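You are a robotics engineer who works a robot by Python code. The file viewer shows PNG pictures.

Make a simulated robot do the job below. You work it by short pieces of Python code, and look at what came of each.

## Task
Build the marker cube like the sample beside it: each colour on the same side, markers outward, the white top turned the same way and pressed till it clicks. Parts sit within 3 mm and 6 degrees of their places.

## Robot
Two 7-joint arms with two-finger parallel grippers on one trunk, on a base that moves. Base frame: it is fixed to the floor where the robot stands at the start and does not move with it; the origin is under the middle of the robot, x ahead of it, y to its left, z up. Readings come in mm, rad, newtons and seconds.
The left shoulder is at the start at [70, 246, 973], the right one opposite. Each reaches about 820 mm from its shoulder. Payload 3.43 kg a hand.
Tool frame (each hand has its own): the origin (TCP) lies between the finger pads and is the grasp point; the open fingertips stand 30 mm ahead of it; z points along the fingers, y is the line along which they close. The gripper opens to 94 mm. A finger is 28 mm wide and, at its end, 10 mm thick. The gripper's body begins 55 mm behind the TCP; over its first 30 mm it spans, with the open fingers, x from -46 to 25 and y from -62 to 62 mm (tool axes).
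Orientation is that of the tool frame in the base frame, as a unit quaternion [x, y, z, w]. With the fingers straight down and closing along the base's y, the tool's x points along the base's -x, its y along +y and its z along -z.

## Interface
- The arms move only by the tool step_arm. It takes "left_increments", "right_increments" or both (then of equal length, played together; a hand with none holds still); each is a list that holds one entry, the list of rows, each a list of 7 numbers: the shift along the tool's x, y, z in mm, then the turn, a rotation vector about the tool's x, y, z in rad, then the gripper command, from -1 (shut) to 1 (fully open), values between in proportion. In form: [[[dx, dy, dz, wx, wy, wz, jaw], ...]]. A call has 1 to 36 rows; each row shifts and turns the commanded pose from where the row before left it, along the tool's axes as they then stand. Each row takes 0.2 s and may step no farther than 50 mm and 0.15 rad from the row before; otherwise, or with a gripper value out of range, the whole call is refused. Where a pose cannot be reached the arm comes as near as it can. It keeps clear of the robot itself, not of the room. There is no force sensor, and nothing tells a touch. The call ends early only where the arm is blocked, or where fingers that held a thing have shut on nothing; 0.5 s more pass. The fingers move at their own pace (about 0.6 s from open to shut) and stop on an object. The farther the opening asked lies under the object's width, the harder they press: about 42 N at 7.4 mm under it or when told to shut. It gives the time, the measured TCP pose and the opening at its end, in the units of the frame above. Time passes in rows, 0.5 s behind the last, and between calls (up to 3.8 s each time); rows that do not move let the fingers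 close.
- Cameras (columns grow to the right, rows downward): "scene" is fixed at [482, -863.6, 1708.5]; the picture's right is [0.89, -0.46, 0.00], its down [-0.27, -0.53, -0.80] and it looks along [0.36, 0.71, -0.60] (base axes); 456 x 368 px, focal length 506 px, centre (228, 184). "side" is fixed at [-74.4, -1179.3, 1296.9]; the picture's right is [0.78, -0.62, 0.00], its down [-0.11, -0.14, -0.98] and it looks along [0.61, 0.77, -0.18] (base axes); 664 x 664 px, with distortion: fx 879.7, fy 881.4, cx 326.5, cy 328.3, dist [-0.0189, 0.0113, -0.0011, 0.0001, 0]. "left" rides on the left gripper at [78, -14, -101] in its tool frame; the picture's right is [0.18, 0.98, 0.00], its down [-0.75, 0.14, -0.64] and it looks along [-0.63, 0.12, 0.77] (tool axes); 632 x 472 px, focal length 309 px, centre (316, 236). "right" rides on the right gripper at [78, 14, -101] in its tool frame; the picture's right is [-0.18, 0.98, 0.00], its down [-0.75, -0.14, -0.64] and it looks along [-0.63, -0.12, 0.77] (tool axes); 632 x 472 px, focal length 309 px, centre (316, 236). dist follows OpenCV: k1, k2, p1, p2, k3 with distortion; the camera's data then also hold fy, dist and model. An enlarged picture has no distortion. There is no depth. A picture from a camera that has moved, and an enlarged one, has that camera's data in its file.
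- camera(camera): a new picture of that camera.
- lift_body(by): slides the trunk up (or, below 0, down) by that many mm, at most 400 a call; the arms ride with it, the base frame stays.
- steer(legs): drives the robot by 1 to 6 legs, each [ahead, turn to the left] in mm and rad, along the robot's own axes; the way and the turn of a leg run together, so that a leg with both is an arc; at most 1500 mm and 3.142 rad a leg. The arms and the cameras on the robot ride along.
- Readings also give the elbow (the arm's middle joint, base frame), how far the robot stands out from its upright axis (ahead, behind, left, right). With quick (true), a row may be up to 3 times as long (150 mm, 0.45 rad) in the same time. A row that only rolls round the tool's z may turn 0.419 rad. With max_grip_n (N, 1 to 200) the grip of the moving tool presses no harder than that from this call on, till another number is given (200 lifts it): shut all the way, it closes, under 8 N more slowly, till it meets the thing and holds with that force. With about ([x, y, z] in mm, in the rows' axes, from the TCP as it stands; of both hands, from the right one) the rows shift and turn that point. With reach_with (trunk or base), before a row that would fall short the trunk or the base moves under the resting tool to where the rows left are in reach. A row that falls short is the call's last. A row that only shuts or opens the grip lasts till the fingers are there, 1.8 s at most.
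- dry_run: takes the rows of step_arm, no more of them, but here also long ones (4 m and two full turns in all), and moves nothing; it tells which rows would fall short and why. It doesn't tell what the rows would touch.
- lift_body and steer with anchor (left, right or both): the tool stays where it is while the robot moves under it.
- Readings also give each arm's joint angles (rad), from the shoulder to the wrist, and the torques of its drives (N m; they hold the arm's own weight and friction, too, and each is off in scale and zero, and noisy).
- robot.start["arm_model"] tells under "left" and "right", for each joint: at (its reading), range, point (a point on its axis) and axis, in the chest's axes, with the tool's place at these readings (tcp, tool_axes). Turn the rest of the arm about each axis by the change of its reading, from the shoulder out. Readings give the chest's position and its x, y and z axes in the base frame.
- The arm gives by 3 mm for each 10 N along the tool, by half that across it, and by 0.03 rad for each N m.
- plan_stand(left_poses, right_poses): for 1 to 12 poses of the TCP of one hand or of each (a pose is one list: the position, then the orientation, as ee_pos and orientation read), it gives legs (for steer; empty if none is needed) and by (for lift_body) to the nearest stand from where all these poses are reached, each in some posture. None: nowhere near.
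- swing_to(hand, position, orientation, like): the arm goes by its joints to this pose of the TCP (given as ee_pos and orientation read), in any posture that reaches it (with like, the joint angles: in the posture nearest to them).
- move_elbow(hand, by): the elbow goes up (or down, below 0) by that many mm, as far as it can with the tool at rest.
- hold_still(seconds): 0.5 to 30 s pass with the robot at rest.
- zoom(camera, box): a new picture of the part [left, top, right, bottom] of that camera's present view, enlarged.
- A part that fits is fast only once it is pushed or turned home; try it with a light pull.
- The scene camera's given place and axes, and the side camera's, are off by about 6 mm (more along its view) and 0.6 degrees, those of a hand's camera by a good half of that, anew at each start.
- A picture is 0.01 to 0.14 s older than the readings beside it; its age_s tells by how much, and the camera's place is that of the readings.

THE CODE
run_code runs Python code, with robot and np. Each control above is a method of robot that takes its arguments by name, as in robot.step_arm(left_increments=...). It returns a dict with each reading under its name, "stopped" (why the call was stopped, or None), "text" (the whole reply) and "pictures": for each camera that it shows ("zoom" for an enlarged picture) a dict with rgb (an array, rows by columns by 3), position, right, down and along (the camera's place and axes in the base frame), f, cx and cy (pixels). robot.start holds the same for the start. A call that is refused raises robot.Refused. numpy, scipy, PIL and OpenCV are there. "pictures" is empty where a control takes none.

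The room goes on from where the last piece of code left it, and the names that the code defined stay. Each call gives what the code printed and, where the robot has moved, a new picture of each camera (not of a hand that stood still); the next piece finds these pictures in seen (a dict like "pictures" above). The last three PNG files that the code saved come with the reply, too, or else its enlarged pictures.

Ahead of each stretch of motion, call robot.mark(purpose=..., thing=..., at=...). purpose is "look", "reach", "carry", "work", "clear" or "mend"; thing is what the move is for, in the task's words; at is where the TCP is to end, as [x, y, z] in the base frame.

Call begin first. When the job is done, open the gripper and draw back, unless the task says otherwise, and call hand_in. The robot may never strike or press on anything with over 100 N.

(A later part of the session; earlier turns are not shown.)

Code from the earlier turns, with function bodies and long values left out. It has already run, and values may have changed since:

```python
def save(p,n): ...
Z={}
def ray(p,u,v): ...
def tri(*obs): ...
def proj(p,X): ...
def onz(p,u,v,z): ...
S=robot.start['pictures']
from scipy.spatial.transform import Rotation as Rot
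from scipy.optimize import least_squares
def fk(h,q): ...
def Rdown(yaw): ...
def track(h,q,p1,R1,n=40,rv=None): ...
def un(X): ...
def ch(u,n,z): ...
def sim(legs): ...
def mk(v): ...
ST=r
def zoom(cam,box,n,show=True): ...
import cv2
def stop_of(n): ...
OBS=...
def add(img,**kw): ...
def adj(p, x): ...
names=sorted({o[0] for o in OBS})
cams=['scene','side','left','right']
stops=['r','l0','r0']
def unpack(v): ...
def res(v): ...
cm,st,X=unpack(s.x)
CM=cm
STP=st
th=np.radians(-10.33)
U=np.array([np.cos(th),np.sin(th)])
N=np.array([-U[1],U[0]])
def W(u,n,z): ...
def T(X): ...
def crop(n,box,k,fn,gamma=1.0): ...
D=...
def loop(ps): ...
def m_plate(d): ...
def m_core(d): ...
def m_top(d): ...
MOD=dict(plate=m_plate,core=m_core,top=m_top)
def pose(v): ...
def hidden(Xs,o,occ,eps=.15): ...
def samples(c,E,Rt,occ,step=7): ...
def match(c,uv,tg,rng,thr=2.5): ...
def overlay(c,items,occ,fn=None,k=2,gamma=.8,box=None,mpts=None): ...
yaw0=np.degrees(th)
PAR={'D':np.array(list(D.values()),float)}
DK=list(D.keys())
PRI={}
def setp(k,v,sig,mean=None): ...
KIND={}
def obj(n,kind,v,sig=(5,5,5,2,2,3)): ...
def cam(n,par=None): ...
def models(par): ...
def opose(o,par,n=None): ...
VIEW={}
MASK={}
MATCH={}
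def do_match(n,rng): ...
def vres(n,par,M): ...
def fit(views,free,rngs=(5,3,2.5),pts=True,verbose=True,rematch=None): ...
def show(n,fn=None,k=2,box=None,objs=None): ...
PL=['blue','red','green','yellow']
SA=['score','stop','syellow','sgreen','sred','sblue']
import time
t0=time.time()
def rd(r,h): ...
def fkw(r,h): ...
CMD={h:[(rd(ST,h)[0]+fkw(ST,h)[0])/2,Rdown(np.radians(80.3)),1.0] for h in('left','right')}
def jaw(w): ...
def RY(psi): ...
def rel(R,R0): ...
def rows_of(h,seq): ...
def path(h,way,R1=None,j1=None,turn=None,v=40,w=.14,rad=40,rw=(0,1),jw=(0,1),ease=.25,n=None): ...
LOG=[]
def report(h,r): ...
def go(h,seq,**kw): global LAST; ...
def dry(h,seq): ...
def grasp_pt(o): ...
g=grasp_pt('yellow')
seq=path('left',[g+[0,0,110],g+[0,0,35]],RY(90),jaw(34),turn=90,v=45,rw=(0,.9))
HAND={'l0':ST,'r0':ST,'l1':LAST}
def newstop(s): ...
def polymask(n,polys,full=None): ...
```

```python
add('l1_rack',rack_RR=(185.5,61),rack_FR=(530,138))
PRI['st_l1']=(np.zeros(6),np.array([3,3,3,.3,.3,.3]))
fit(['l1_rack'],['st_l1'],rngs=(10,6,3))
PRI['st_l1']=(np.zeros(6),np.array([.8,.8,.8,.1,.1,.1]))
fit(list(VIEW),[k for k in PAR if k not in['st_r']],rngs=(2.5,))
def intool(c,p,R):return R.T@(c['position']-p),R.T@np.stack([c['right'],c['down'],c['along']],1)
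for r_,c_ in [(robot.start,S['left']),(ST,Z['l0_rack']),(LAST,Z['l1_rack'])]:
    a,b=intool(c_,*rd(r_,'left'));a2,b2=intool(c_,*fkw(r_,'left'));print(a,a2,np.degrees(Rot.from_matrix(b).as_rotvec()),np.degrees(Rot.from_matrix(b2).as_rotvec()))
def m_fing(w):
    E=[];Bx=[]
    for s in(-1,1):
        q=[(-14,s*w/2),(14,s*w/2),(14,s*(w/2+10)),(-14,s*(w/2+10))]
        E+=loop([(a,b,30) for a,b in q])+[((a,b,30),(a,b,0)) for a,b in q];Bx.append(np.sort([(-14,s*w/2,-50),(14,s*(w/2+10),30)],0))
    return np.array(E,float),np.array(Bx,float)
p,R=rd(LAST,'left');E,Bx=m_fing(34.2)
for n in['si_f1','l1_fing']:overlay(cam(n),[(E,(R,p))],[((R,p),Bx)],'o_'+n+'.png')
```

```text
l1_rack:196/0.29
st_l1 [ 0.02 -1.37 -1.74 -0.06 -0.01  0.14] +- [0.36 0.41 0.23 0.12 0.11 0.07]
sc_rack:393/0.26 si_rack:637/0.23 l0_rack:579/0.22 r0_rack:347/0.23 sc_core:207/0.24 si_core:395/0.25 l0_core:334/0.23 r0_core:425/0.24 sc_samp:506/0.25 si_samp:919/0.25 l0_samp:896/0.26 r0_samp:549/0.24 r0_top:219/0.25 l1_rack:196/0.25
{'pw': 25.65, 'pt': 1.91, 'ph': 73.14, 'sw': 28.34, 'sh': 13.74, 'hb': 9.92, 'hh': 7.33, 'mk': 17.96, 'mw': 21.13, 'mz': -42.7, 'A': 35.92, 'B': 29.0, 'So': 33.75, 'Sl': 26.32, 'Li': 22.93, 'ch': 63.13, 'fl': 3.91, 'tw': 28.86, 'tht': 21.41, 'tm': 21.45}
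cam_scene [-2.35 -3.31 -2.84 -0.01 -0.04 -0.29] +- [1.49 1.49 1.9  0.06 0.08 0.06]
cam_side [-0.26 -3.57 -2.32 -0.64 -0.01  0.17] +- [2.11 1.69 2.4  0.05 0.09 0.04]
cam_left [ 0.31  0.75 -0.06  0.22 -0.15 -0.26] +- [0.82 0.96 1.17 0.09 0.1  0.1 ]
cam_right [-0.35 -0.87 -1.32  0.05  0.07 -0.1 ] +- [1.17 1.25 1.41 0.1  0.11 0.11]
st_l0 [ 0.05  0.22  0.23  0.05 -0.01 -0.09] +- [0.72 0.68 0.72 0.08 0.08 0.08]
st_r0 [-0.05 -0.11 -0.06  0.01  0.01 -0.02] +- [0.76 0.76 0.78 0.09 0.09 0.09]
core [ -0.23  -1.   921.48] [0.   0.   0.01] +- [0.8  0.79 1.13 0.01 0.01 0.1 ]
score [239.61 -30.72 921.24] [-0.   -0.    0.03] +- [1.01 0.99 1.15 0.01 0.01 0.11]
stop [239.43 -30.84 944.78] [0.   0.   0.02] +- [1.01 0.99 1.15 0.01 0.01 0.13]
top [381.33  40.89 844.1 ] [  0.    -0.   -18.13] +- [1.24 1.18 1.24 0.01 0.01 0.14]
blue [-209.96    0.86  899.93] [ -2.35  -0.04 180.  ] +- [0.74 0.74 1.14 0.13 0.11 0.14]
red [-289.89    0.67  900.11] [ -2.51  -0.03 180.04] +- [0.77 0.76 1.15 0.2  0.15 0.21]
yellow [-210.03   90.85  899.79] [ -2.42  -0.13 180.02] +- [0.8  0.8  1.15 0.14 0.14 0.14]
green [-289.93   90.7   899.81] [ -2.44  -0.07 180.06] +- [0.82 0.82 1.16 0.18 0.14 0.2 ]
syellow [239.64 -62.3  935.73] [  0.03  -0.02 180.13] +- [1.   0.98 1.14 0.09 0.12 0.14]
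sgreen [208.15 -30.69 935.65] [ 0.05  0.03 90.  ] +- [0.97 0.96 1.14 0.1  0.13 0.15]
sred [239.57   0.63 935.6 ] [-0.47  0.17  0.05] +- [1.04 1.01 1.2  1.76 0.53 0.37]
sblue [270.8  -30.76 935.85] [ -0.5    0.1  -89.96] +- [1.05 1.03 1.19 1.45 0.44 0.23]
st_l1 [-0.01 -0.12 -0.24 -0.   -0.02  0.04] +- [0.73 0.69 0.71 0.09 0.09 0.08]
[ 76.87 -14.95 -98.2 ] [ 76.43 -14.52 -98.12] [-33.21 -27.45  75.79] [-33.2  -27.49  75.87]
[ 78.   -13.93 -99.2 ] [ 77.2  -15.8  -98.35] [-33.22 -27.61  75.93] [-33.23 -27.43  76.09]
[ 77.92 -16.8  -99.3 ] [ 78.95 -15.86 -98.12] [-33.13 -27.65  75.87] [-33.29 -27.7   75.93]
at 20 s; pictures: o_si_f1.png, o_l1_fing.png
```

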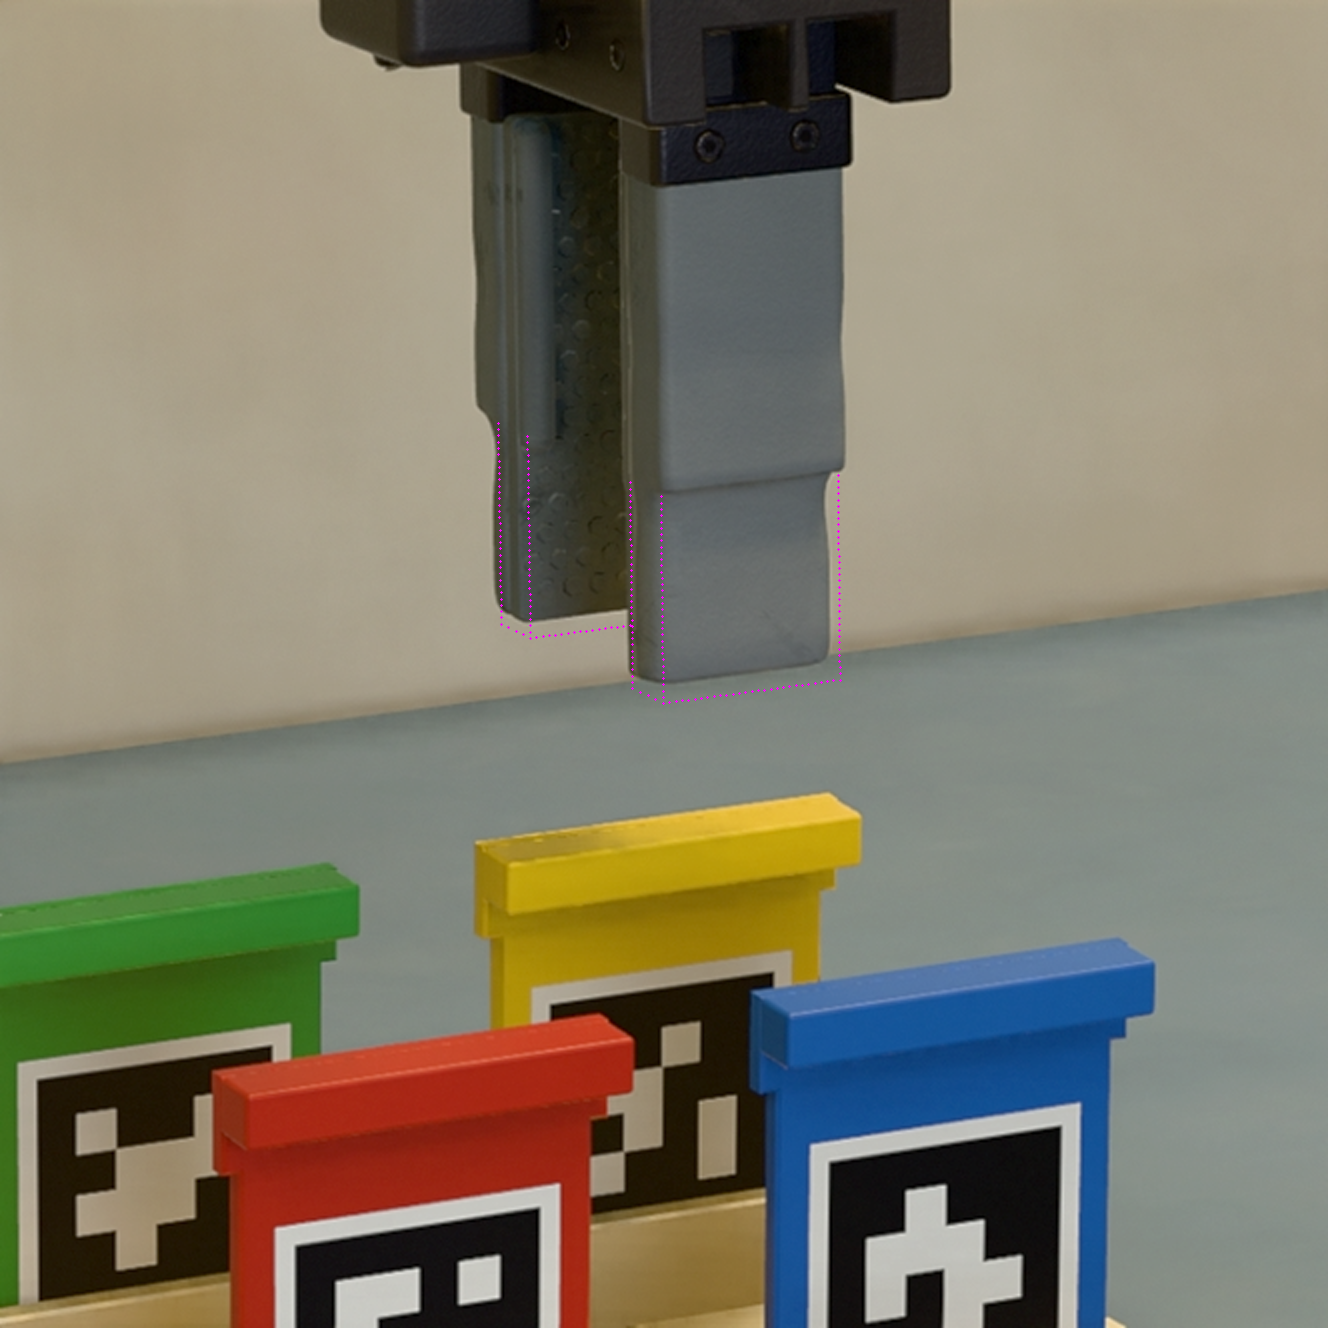

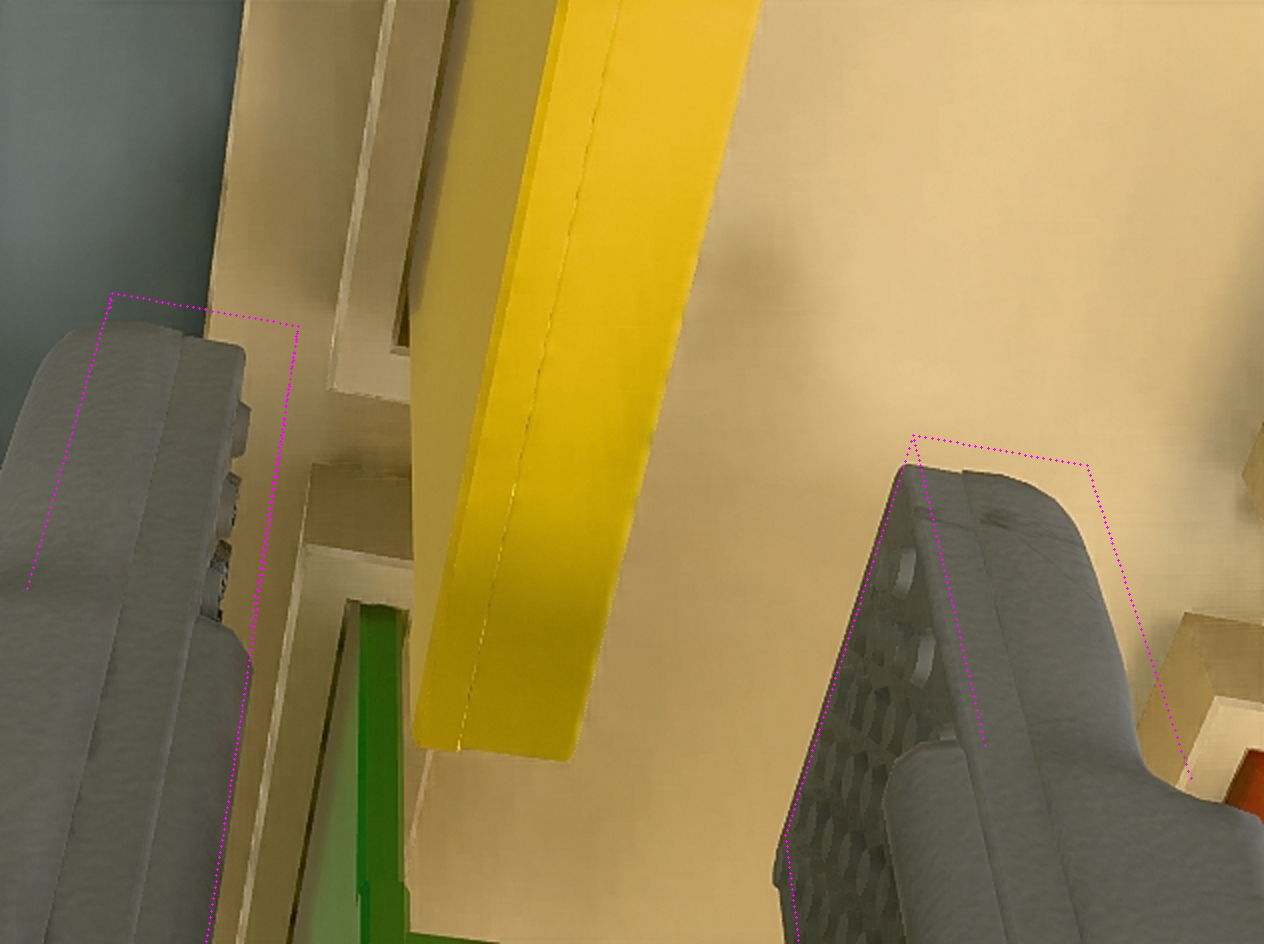

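```python
c=cam('l1_fing');cs=cam('si_f1')
for z in(927,928.3,929.5):
    a,b,d=[T(onz(c,*uv,z)) for uv in[(123,173),(451,232),(387,430)]];print(z,a,b,d)
def onplane(c,u,v,p0,nrm):
    o,d=ray(c,u,v);return o+d*((p0-o)@nrm)/(d@nrm)
N3=np.r_[N,0];U3=np.r_[U,0]
for uv,n in[((264,310),107.5),((312,304.5),107.5),((332,340.5),63),((410,331),63),((415,300),63),((314,300),72)]:print(T(onplane(cs,*uv,W(0,n,0),N3)))
print(T(CMD['left'][0]))
```

```text
927 [-196.35  107.66  927.  ] [-196.51   71.28  927.  ] [-224.42   71.34  927.  ]
928.3 [-195.69  107.64  928.3 ] [-195.85   71.62  928.3 ] [-223.48   71.69  928.3 ]
929.5 [-195.09  107.61  929.5 ] [-195.25   71.94  929.5 ] [-222.61   72.    929.5 ]
[-222.56  107.5   927.85]
[-207.11  107.5   927.64]
[-222.07   63.    928.58]
[-197.36   63.    928.33]
[-195.68   63.    937.24]
[-223.29   72.    938.59]
[-209.27   87.45  954.21]
at 20 s; pictures: none, as the robot has not moved
```

```python
def V(u,n,z):return u*U3+n*N3+np.array([0,0,z])
g=CMD['left'][0]+V(-.4,0,-38.7)
seq=path('left',[g],j1=jaw(26),v=14);seq.append((g,seq[-1][1],-1.))
r=go('left',seq)
newstop('l2')
zoom('left',[250,70,420,260],'l2_y');zoom('side',[232,340,342,450],'si_f2')
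```

```text
t 21.8 stopped None cmd [-209.67   87.45  915.51] read-cmd [-2.07  1.47 -0.81] [0.11 0.01 0.23] fk-cmd [-1.13  1.97 -0.17] [ 0.13 -0.04  0.19] w 10.8
  q [1.705, 0.602, 1.199, 1.089, 1.323, 1.627, -1.623] tau [24.98, -0.42, 6.0, -1.93, 0.09, 0.23, 0.0] {"left joints allow a turn about the tool's z of": [1.396, -4.712]}
at 22 s; pictures: scene, left, side, l2_y.png, si_f2.png
```

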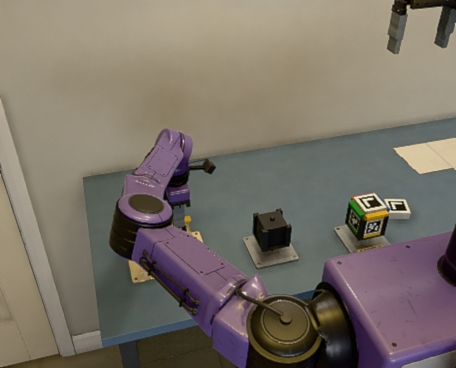

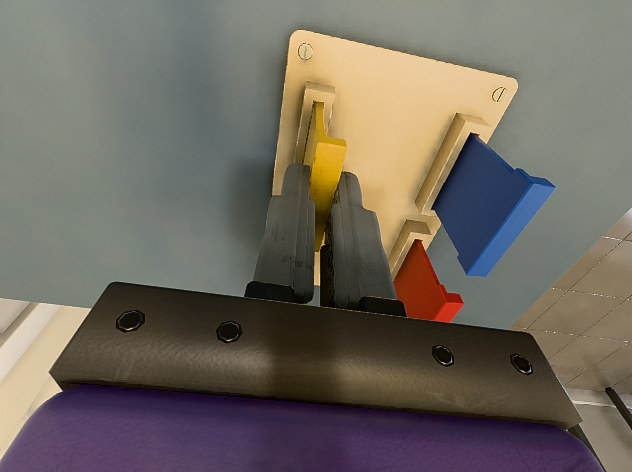

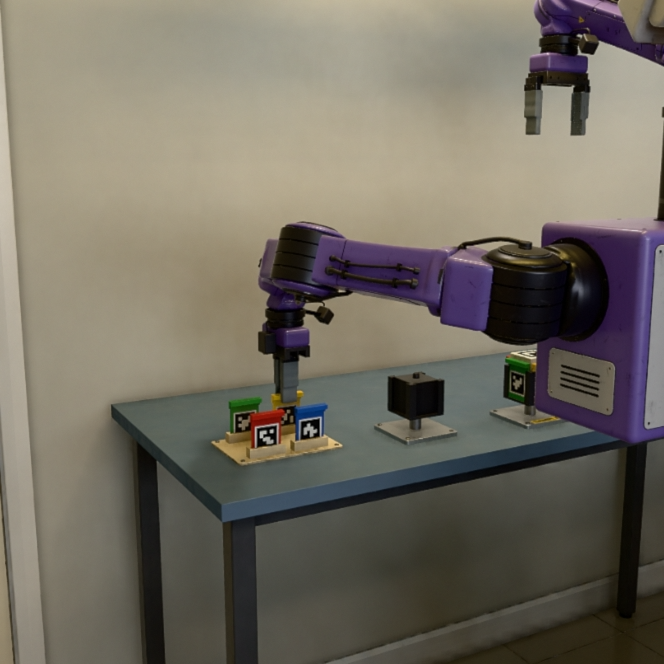

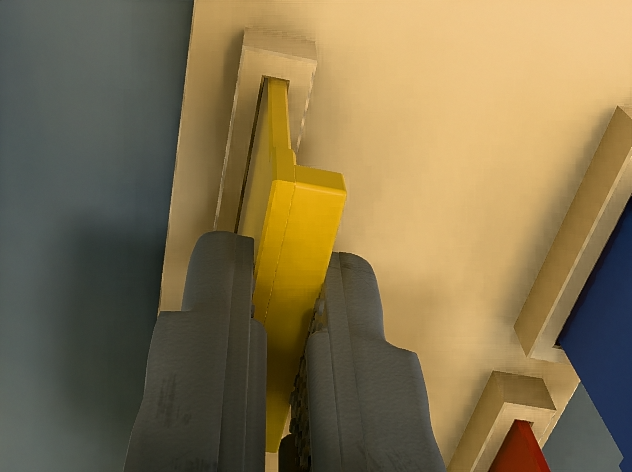

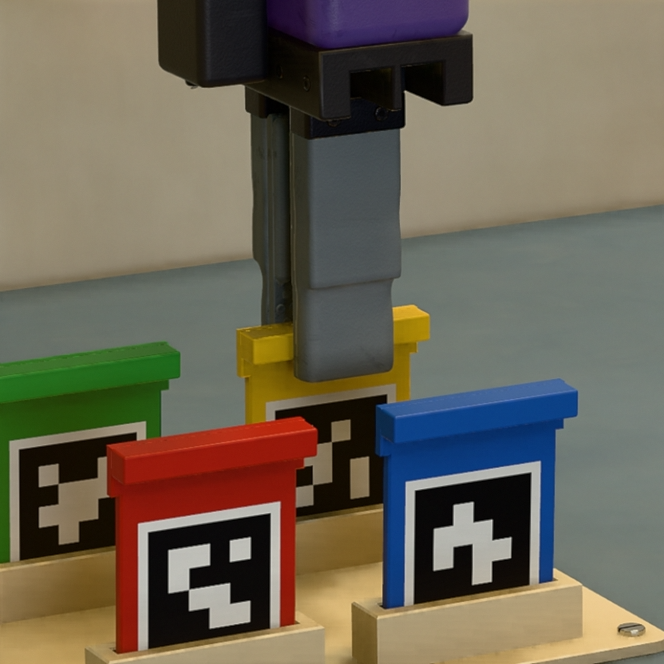

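```python
cs=cam('si_f2')
for uv,n in[((310,381),75),((388,372),75)]:print(T(onplane(cs,*uv,W(0,n,0),N3)))
zoom('left',[240,20,580,280],'l2_rack',False)
FM=[[(284,160),(312,163),(317,200),(317,310),(240,310),(262,192)],[(338,168),(360,168),(382,210),(402,315),(317,315),(326,210)],[(0,280),(632,320),(632,472),(0,472)]]
obj('y2','plate',np.r_[PAR['yellow'][:3]+V(0,1.5,0),-1,0,yaw0+180])
VIEW['l2_rack']=['y2','blue'];VIEW['l2_y']=['y2'];VIEW['si_f2']=['y2','blue','red','green']
polymask('l2_rack',FM+[[(290,60),(340,60),(340,104),(312,102),(300,170),(280,170)]],True);polymask('l2_y',FM+[[(290,60),(340,60),(340,104),(312,102),(300,170),(280,170)]],True);polymask('si_f2',[[(288,100),(402,100),(398,380),(292,388)]])
PRI['st_l2']=(np.zeros(6),np.array([2,2,2,.15,.15,.15]))
save(Z['l2_rack'],'a.png')
fit(['l2_rack','l2_y','si_f2'],['st_l2','y2'],rngs=(10,6,3,2.5));show('l2_rack');show('si_f2',box=(200,250,480,560),k=3)
print(proj(cam('l2_rack'),PAR['pt_rack RR']),proj(cam('l2_rack'),PAR['pt_rack FR']))
print(T(cam('l1_rack')['position']),T(cam('l2_rack')['position']))
```

```text
[-223.9    75.    887.39]
[-198.95   75.    886.69]
l2_rack:175/0.27 l2_y:81/0.25 si_f2:776/0.25
st_l2 [-0.37 -0.37  0.49 -0.07 -0.12  0.02] +- [0.41 0.31 0.38 0.1  0.11 0.09]
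y2 [-209.66   92.35  899.79] [ -1.52   0.12 180.01] +- [0.16 0.22 0.09 0.15 0.18 0.15]
[126.65  56.84] [479.43 135.4 ]
[-131.43  105.08 1055.53] [-133.77  102.99 1014.91]
at 22 s; pictures: a.png, o_l2_rack.png, o_si_f2.png
```

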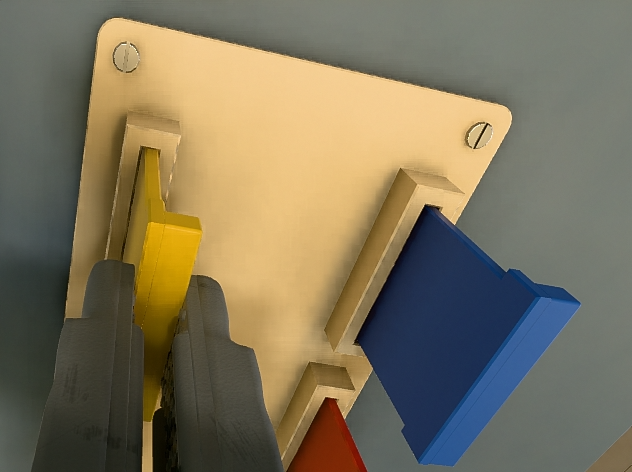

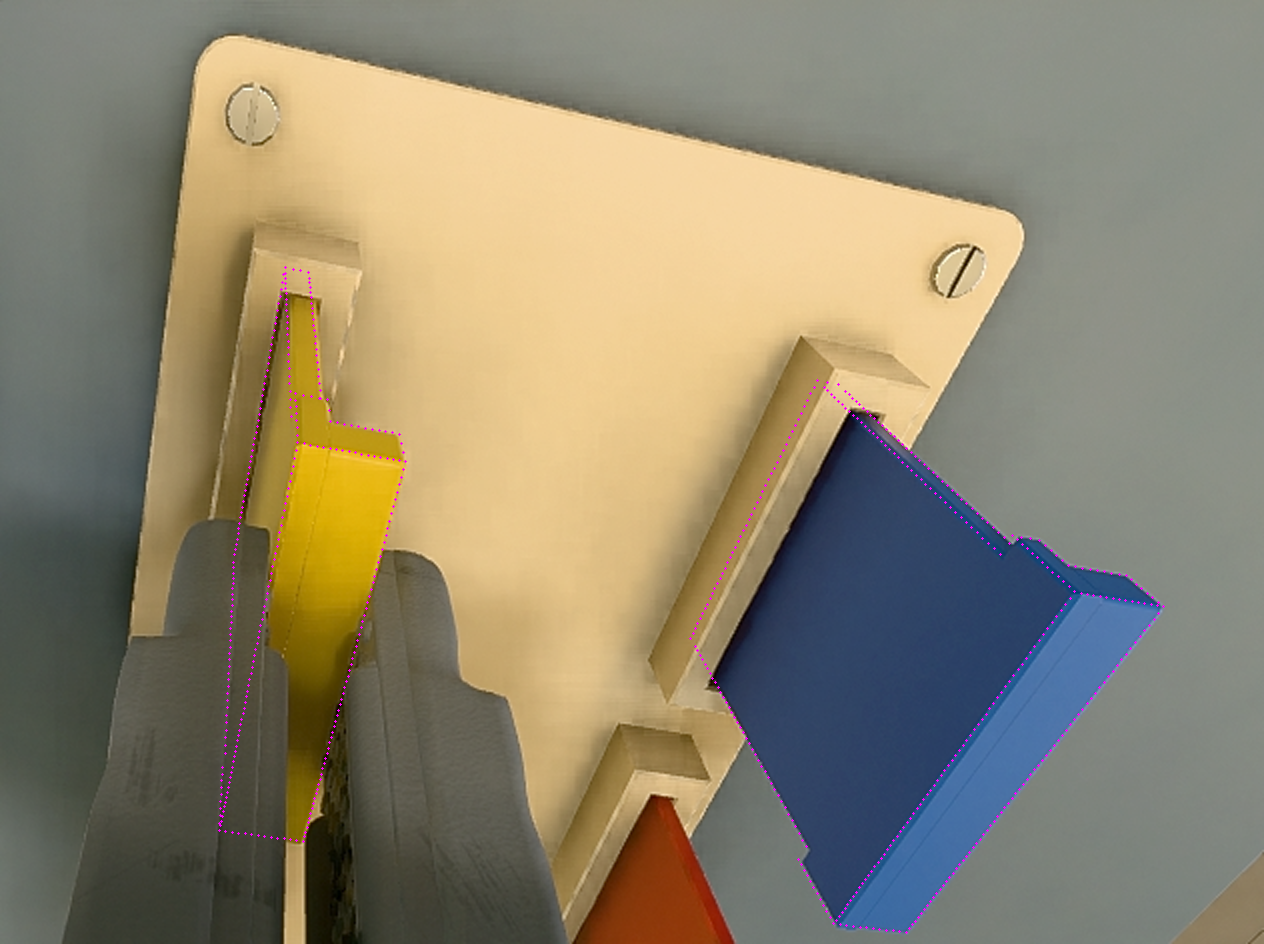

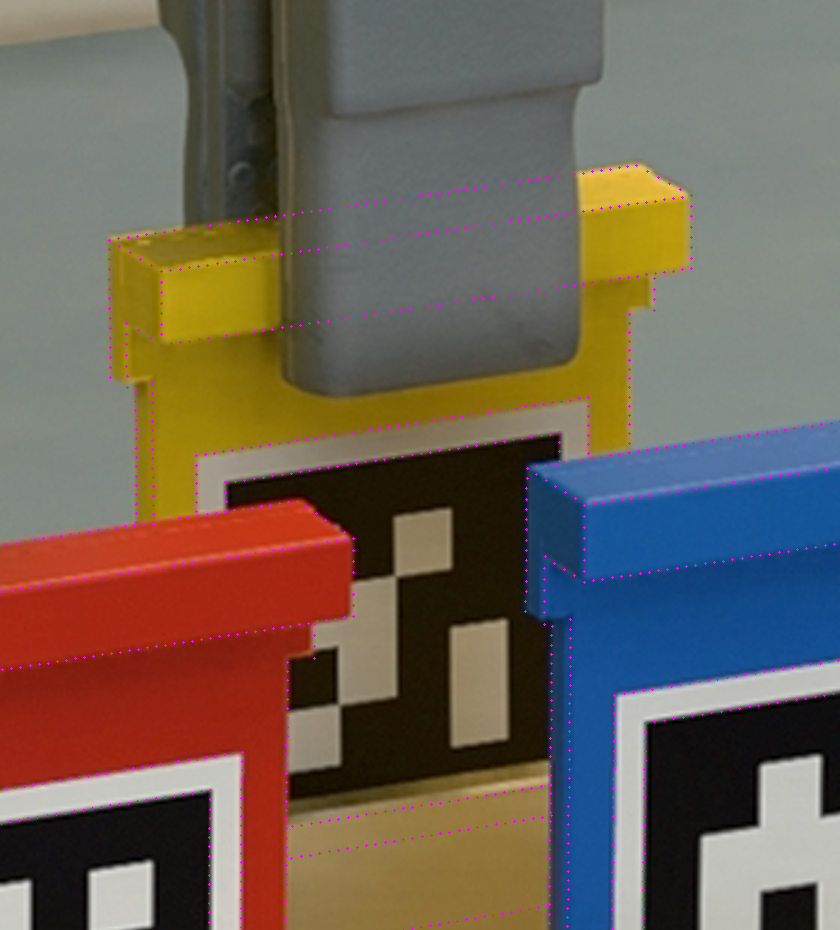

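```python
add('l2_rack',rack_RR=(126,57.5),rack_FR=(479.5,135.5))
p0=CMD['left'][0];cc=T(PAR['core'])
tg=p0+W(cc[0],cc[1]-31.4,cc[2]+73.2+9)-PAR['y2'][:3]
robot.mark(purpose='carry',thing='yellow plate',at=(tg-[0,0,68]).tolist())
seq=path('left',[p0+[0,0,122],tg+[0,0,22],tg],v=34,rad=60)
r=go('left',seq)
newstop('l3')
zoom('left',[250,60,400,172],'l3_y');zoom('side',[362,312,472,422],'si_3');zoom('scene',[232,170,312,250],'sc_3')
```

```text
t 24.9 stopped None cmd [  -0.24  -37.3  1019.4 ] read-cmd [-0.31 -0.16 -0.7 ] [-0.11 -0.01  0.12] fk-cmd [ 0.81  0.27 -0.36] [-0.09  0.03  0.16] w 10.7
  q [1.927, 0.452, 1.319, 1.606, 1.337, 1.778, -1.033] tau [21.9, 0.03, 7.4, -3.77, -0.14, -0.17, 0.02] {"left joints allow a turn about the tool's z of": [1.92, -4.712]}
at 25 s; pictures: scene, left, side, l3_y.png, si_3.png, sc_3.png
```

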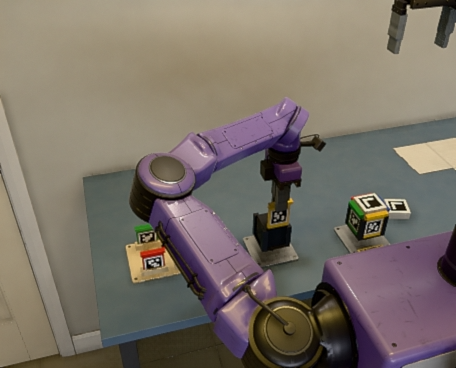

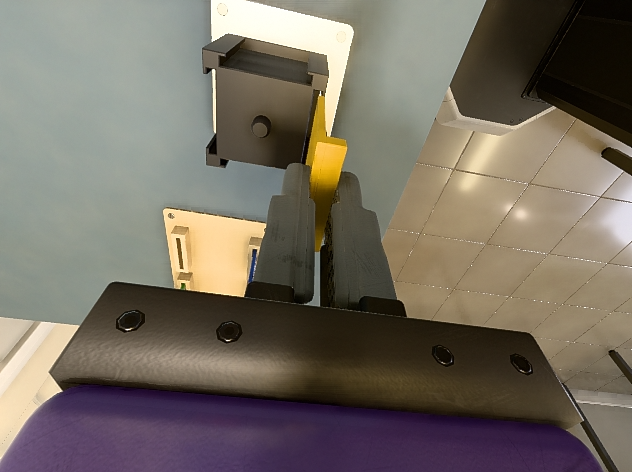

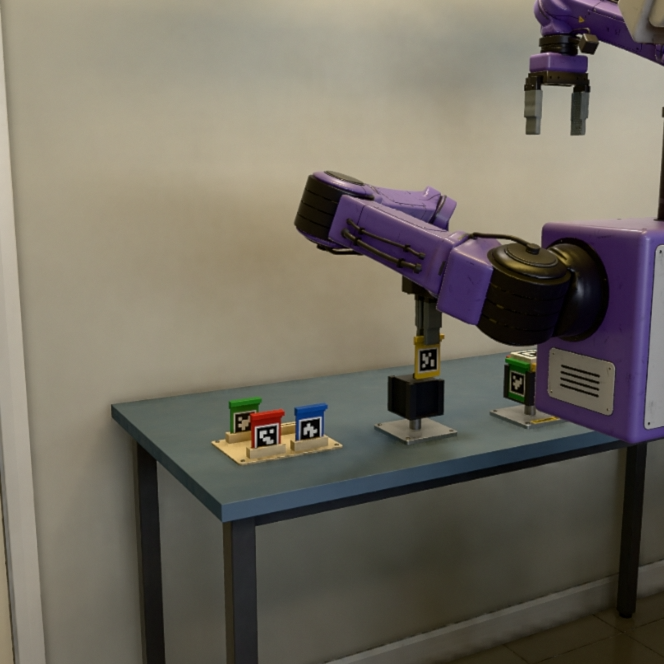

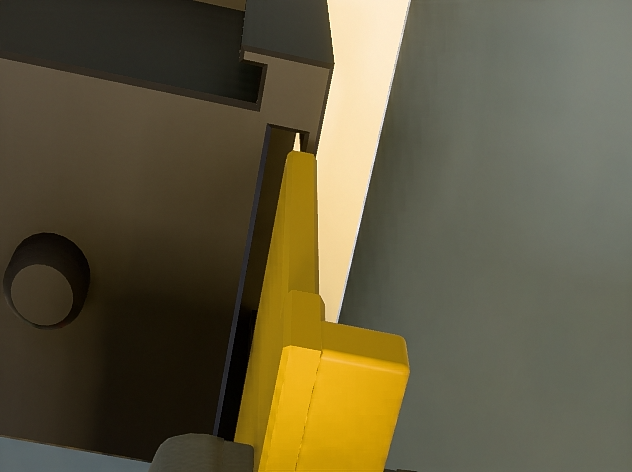

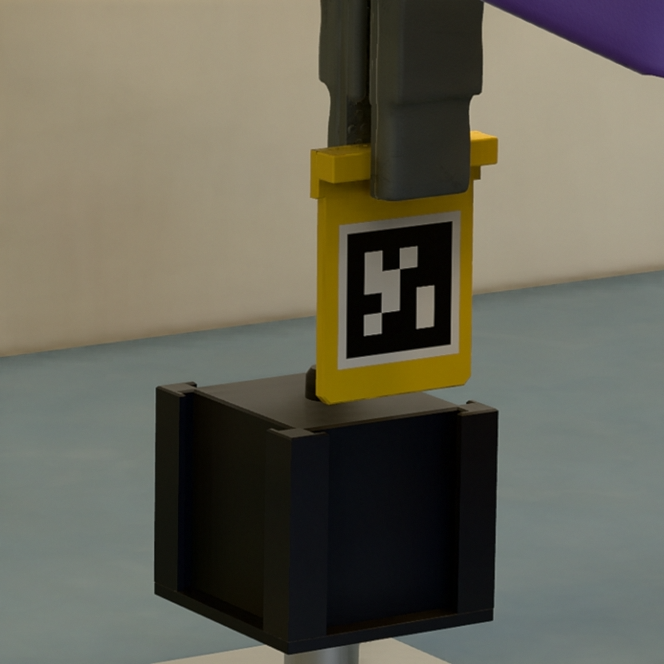

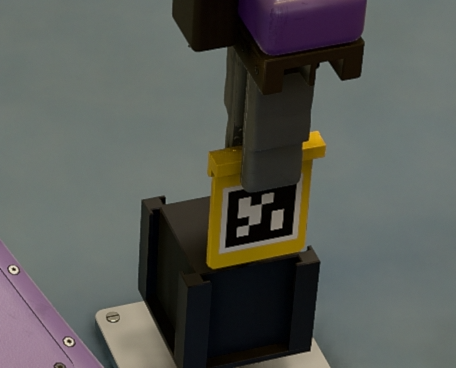

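```python
zoom('left',[180,20,400,184],'l3_c',False);zoom('right',[425,0,565,105],'r0_3',False)
obj('y3','plate',np.r_[W(cc[0],cc[1]-31.4,cc[2]+73.2+9),-1,0,yaw0+180])
for n in['l3_c','l3_y','si_3','sc_3','r0_3']:VIEW[n]=['core','y3']
for n in['l3_c','l3_y']:polymask(n,FM,True)
polymask('si_3',[[(366,0),(485,0),(474,198),(368,206)]]);polymask('sc_3',[[(238,60),(315,60),(303,188),(240,196)]])
PRI['st_l3']=(np.zeros(6),np.array([1.5,1.5,1.5,.15,.15,.15]))
fit(['l3_c','si_3','sc_3'],['st_l3','y3'],rngs=(10,6,3),verbose=False)
fit(['l3_c','l3_y','si_3','sc_3'],['st_l3','y3'],rngs=(3,2.5))
crop('si_3',(290,340,510,450),5,'a.png',.7);show('l3_y');show('r0_3')
print(T(PAR['y3'])-T(PAR['core']))
```

```text
l3_c:397/0.20 l3_y:249/0.21 si_3:605/0.25 sc_3:255/0.50
st_l3 [ 0.18  1.48  1.17  0.16  0.03 -0.14] +- [0.25 0.13 0.15 0.04 0.06 0.04]
y3 [   0.59  -33.38 1003.47] [ -1.42   1.72 180.2 ] +- [0.07 0.1  0.07 0.07 0.09 0.1 ]
[  0.82 -32.38  81.98]
at 25 s; pictures: a.png, o_l3_y.png, o_r0_3.png
```

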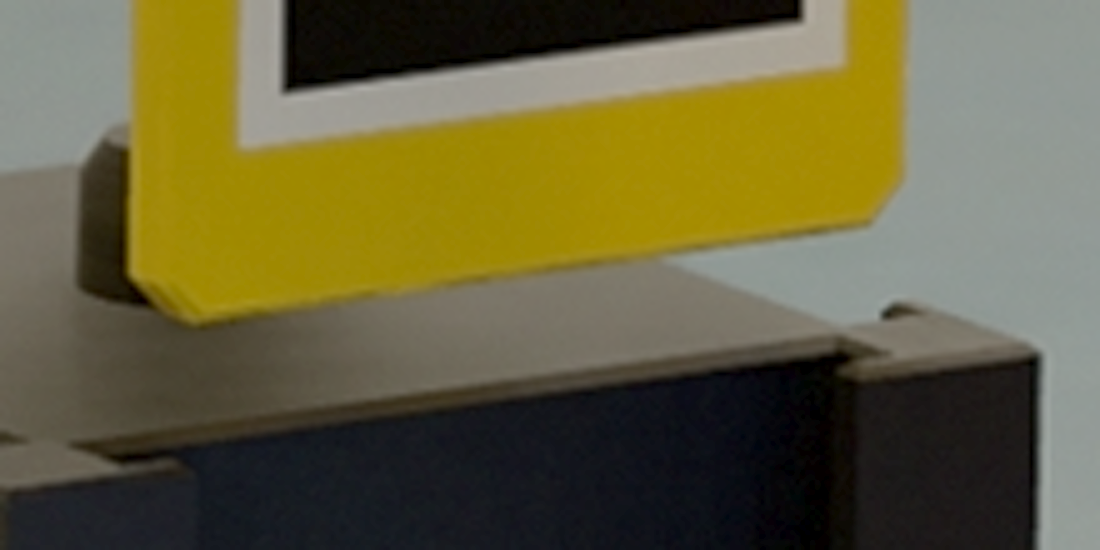

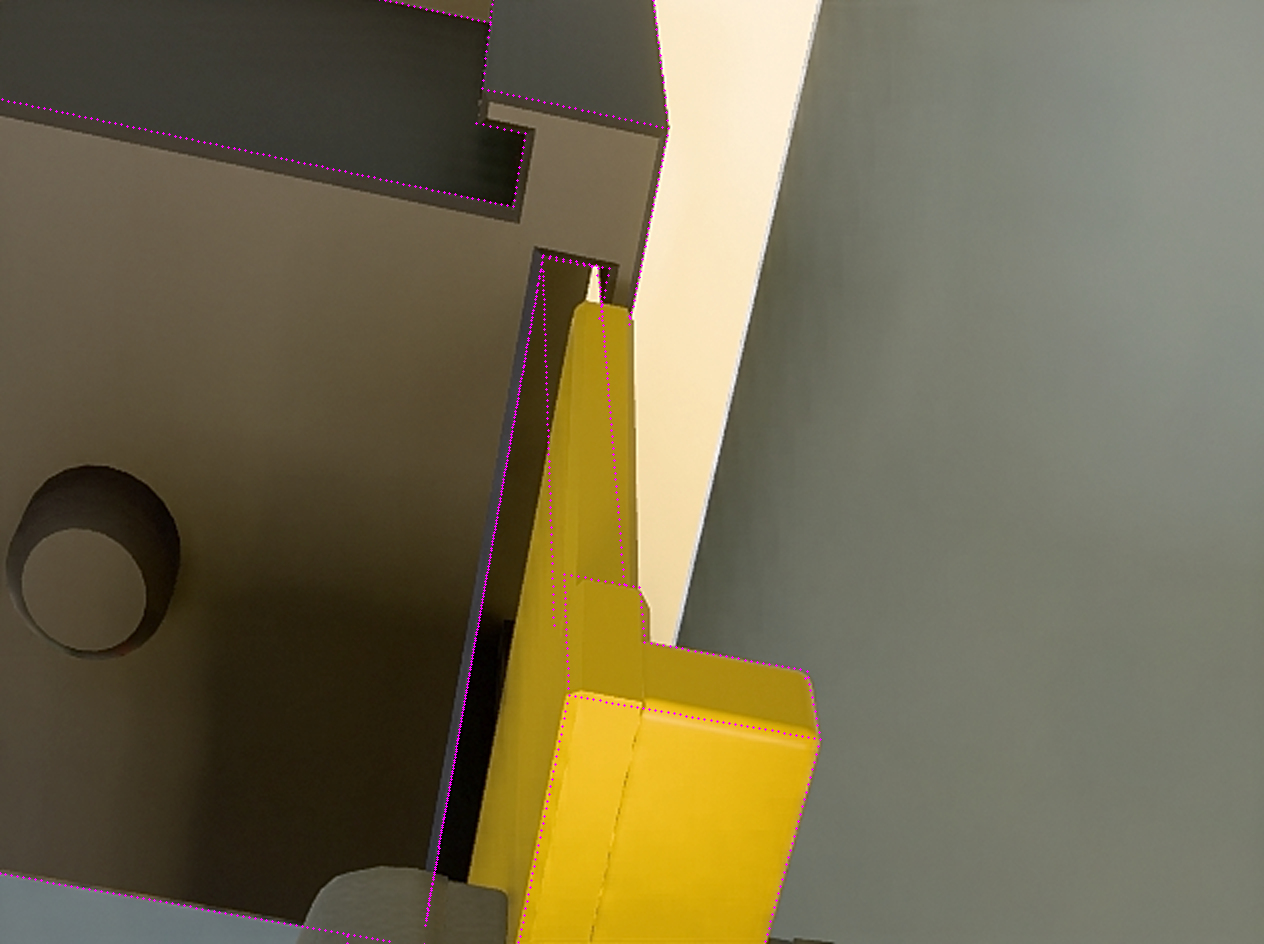

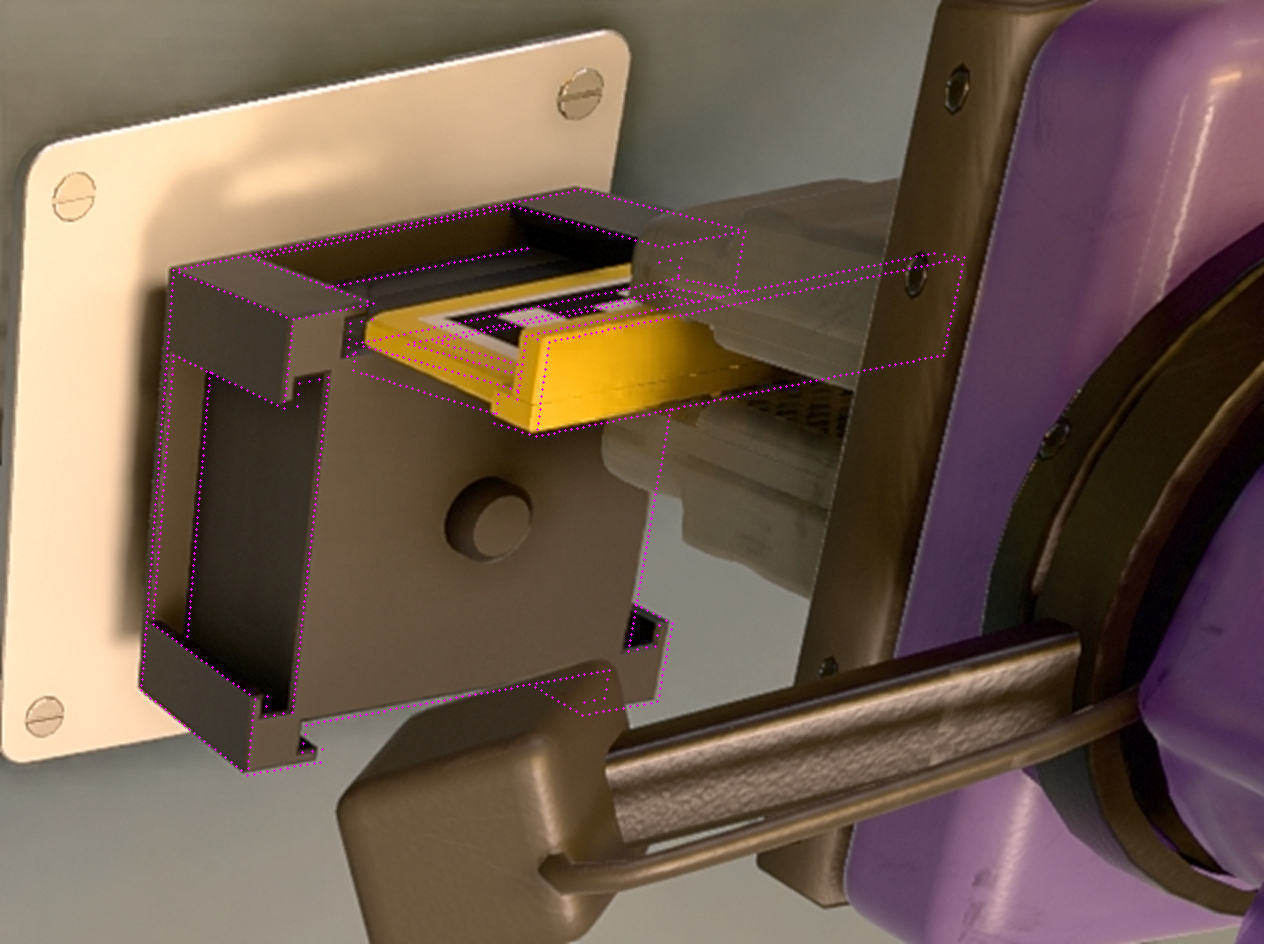

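```python
def m_plate(d):
    pw,pt,ph,sw,sh,hb,hh,mk,mw,mz=[d[k] for k in 'pw pt ph sw sh hb hh mk mw mz'.split()]
    E=loop([(-sw,-pt,0),(sw,-pt,0),(sw,hb,0),(-sw,hb,0)])+[((-sw,hb,-hh),(sw,hb,-hh))]
    for s in(-1,1):
        E+=[((s*sw,hb,0),(s*sw,hb,-hh)),((s*sw,hb,-hh),(s*sw,pt,-hh)),((s*sw,pt,-hh),(s*sw,pt,-sh)),((s*sw,-pt,0),(s*sw,-pt,-sh)),((s*sw,-pt,-sh),(s*sw,pt,-sh))]
        for t in(-1,1):E.append(((s*pw,t*pt,-sh),(s*pw,t*pt,-ph+3)))
        E+=[((s*(pw+.15),-pt+.4,-ph+3),(s*(pw+.15),pt-.4,-ph+3)),((-pw+3,s*1.0,-ph),(pw-3,s*1.0,-ph))]
    for m in(mk,mw):E+=loop([(-m,pt+.1,mz-m),(m,pt+.1,mz-m),(m,pt+.1,mz+m),(-m,pt+.1,mz+m)])
    Bx=[((-pw,-pt,-ph+3),(pw,pt,0)),((-pw+3,-1,-ph),(pw-3,1,0)),((-sw,-pt,-sh),(sw,pt,0)),((-sw,-pt,-hh),(sw,hb,0))]
    return np.array(E,float),np.array(Bx,float)
MOD['plate']=m_plate
for n in VIEW:do_match(n,2.5)
Z['r3_c']=Z.pop('r0_3');VIEW['r3_c']=VIEW.pop('r0_3');setp('st_r3',PAR['st_r0'],[1,1,1,.1,.1,.1])
polymask('r3_c',[[(314,100),(632,0),(632,472),(160,472),(160,395),(300,325),(298,210),(350,165),(314,150)]])
print(Z['r3_c']['position'],Z['r0_core']['position'])
obj('y3','plate',np.r_[W(.3,-33.6,1003.5),0,0,yaw0+180])
fit(['l3_c','si_3','sc_3','r3_c'],['st_l3','st_r3','y3'],rngs=(5,3),verbose=False)
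fit(['l3_c','l3_y','si_3','sc_3','r3_c'],['st_l3','st_r3','y3'],rngs=(3,2.5))
def slot_err(o,side):
    # side: outward normal of the slot as (u,n)
    R,t=pose(PAR[o]);c=PAR['core'][:3]+31.4*V(side[0],side[1],0)
    b=t+R@[0,0,-73.2];f=lambda d:np.array([d@U3,d@N3,d[2]])
    Rn=Rot.from_euler('z',np.radians(PAR['core'][5])+np.arctan2(side[1],side[0])-np.pi/2).as_matrix()
    print('bottom err',f(b-c),'top err',f(t-c),'rot err',rel(R,Rn));return f(b-c),f(t-c),rel(R,Rn)
slot_err('y3',(0,-1));show('l3_y');show('si_3',box=(130,110,530,660));show('r3_c',box=(50,70,400,400),k=3)
```

```text
[1194.5 -274.6 1472. ] [1194.1 -274.  1470.7]
l3_c:388/0.24 l3_y:242/0.26 si_3:627/0.25 sc_3:273/0.25 r3_c:335/0.26
st_l3 [ 0.21  1.51  1.18  0.16  0.02 -0.13] +- [0.2  0.12 0.14 0.04 0.05 0.04]
st_r3 [ 0.79  0.11  0.65  0.01  0.04 -0.02] +- [0.6  0.49 0.56 0.05 0.05 0.06]
y3 [   0.72  -33.47 1003.85] [  0.88  -0.16 180.54] +- [0.06 0.08 0.05 0.07 0.09 0.12]
bottom err [ 0.75 -2.2   9.17] top err [ 0.95 -1.07 82.36] rot err [-0.89  0.16  0.53]
at 25 s; pictures: o_l3_y.png, o_si_3.png, o_r3_c.png
```

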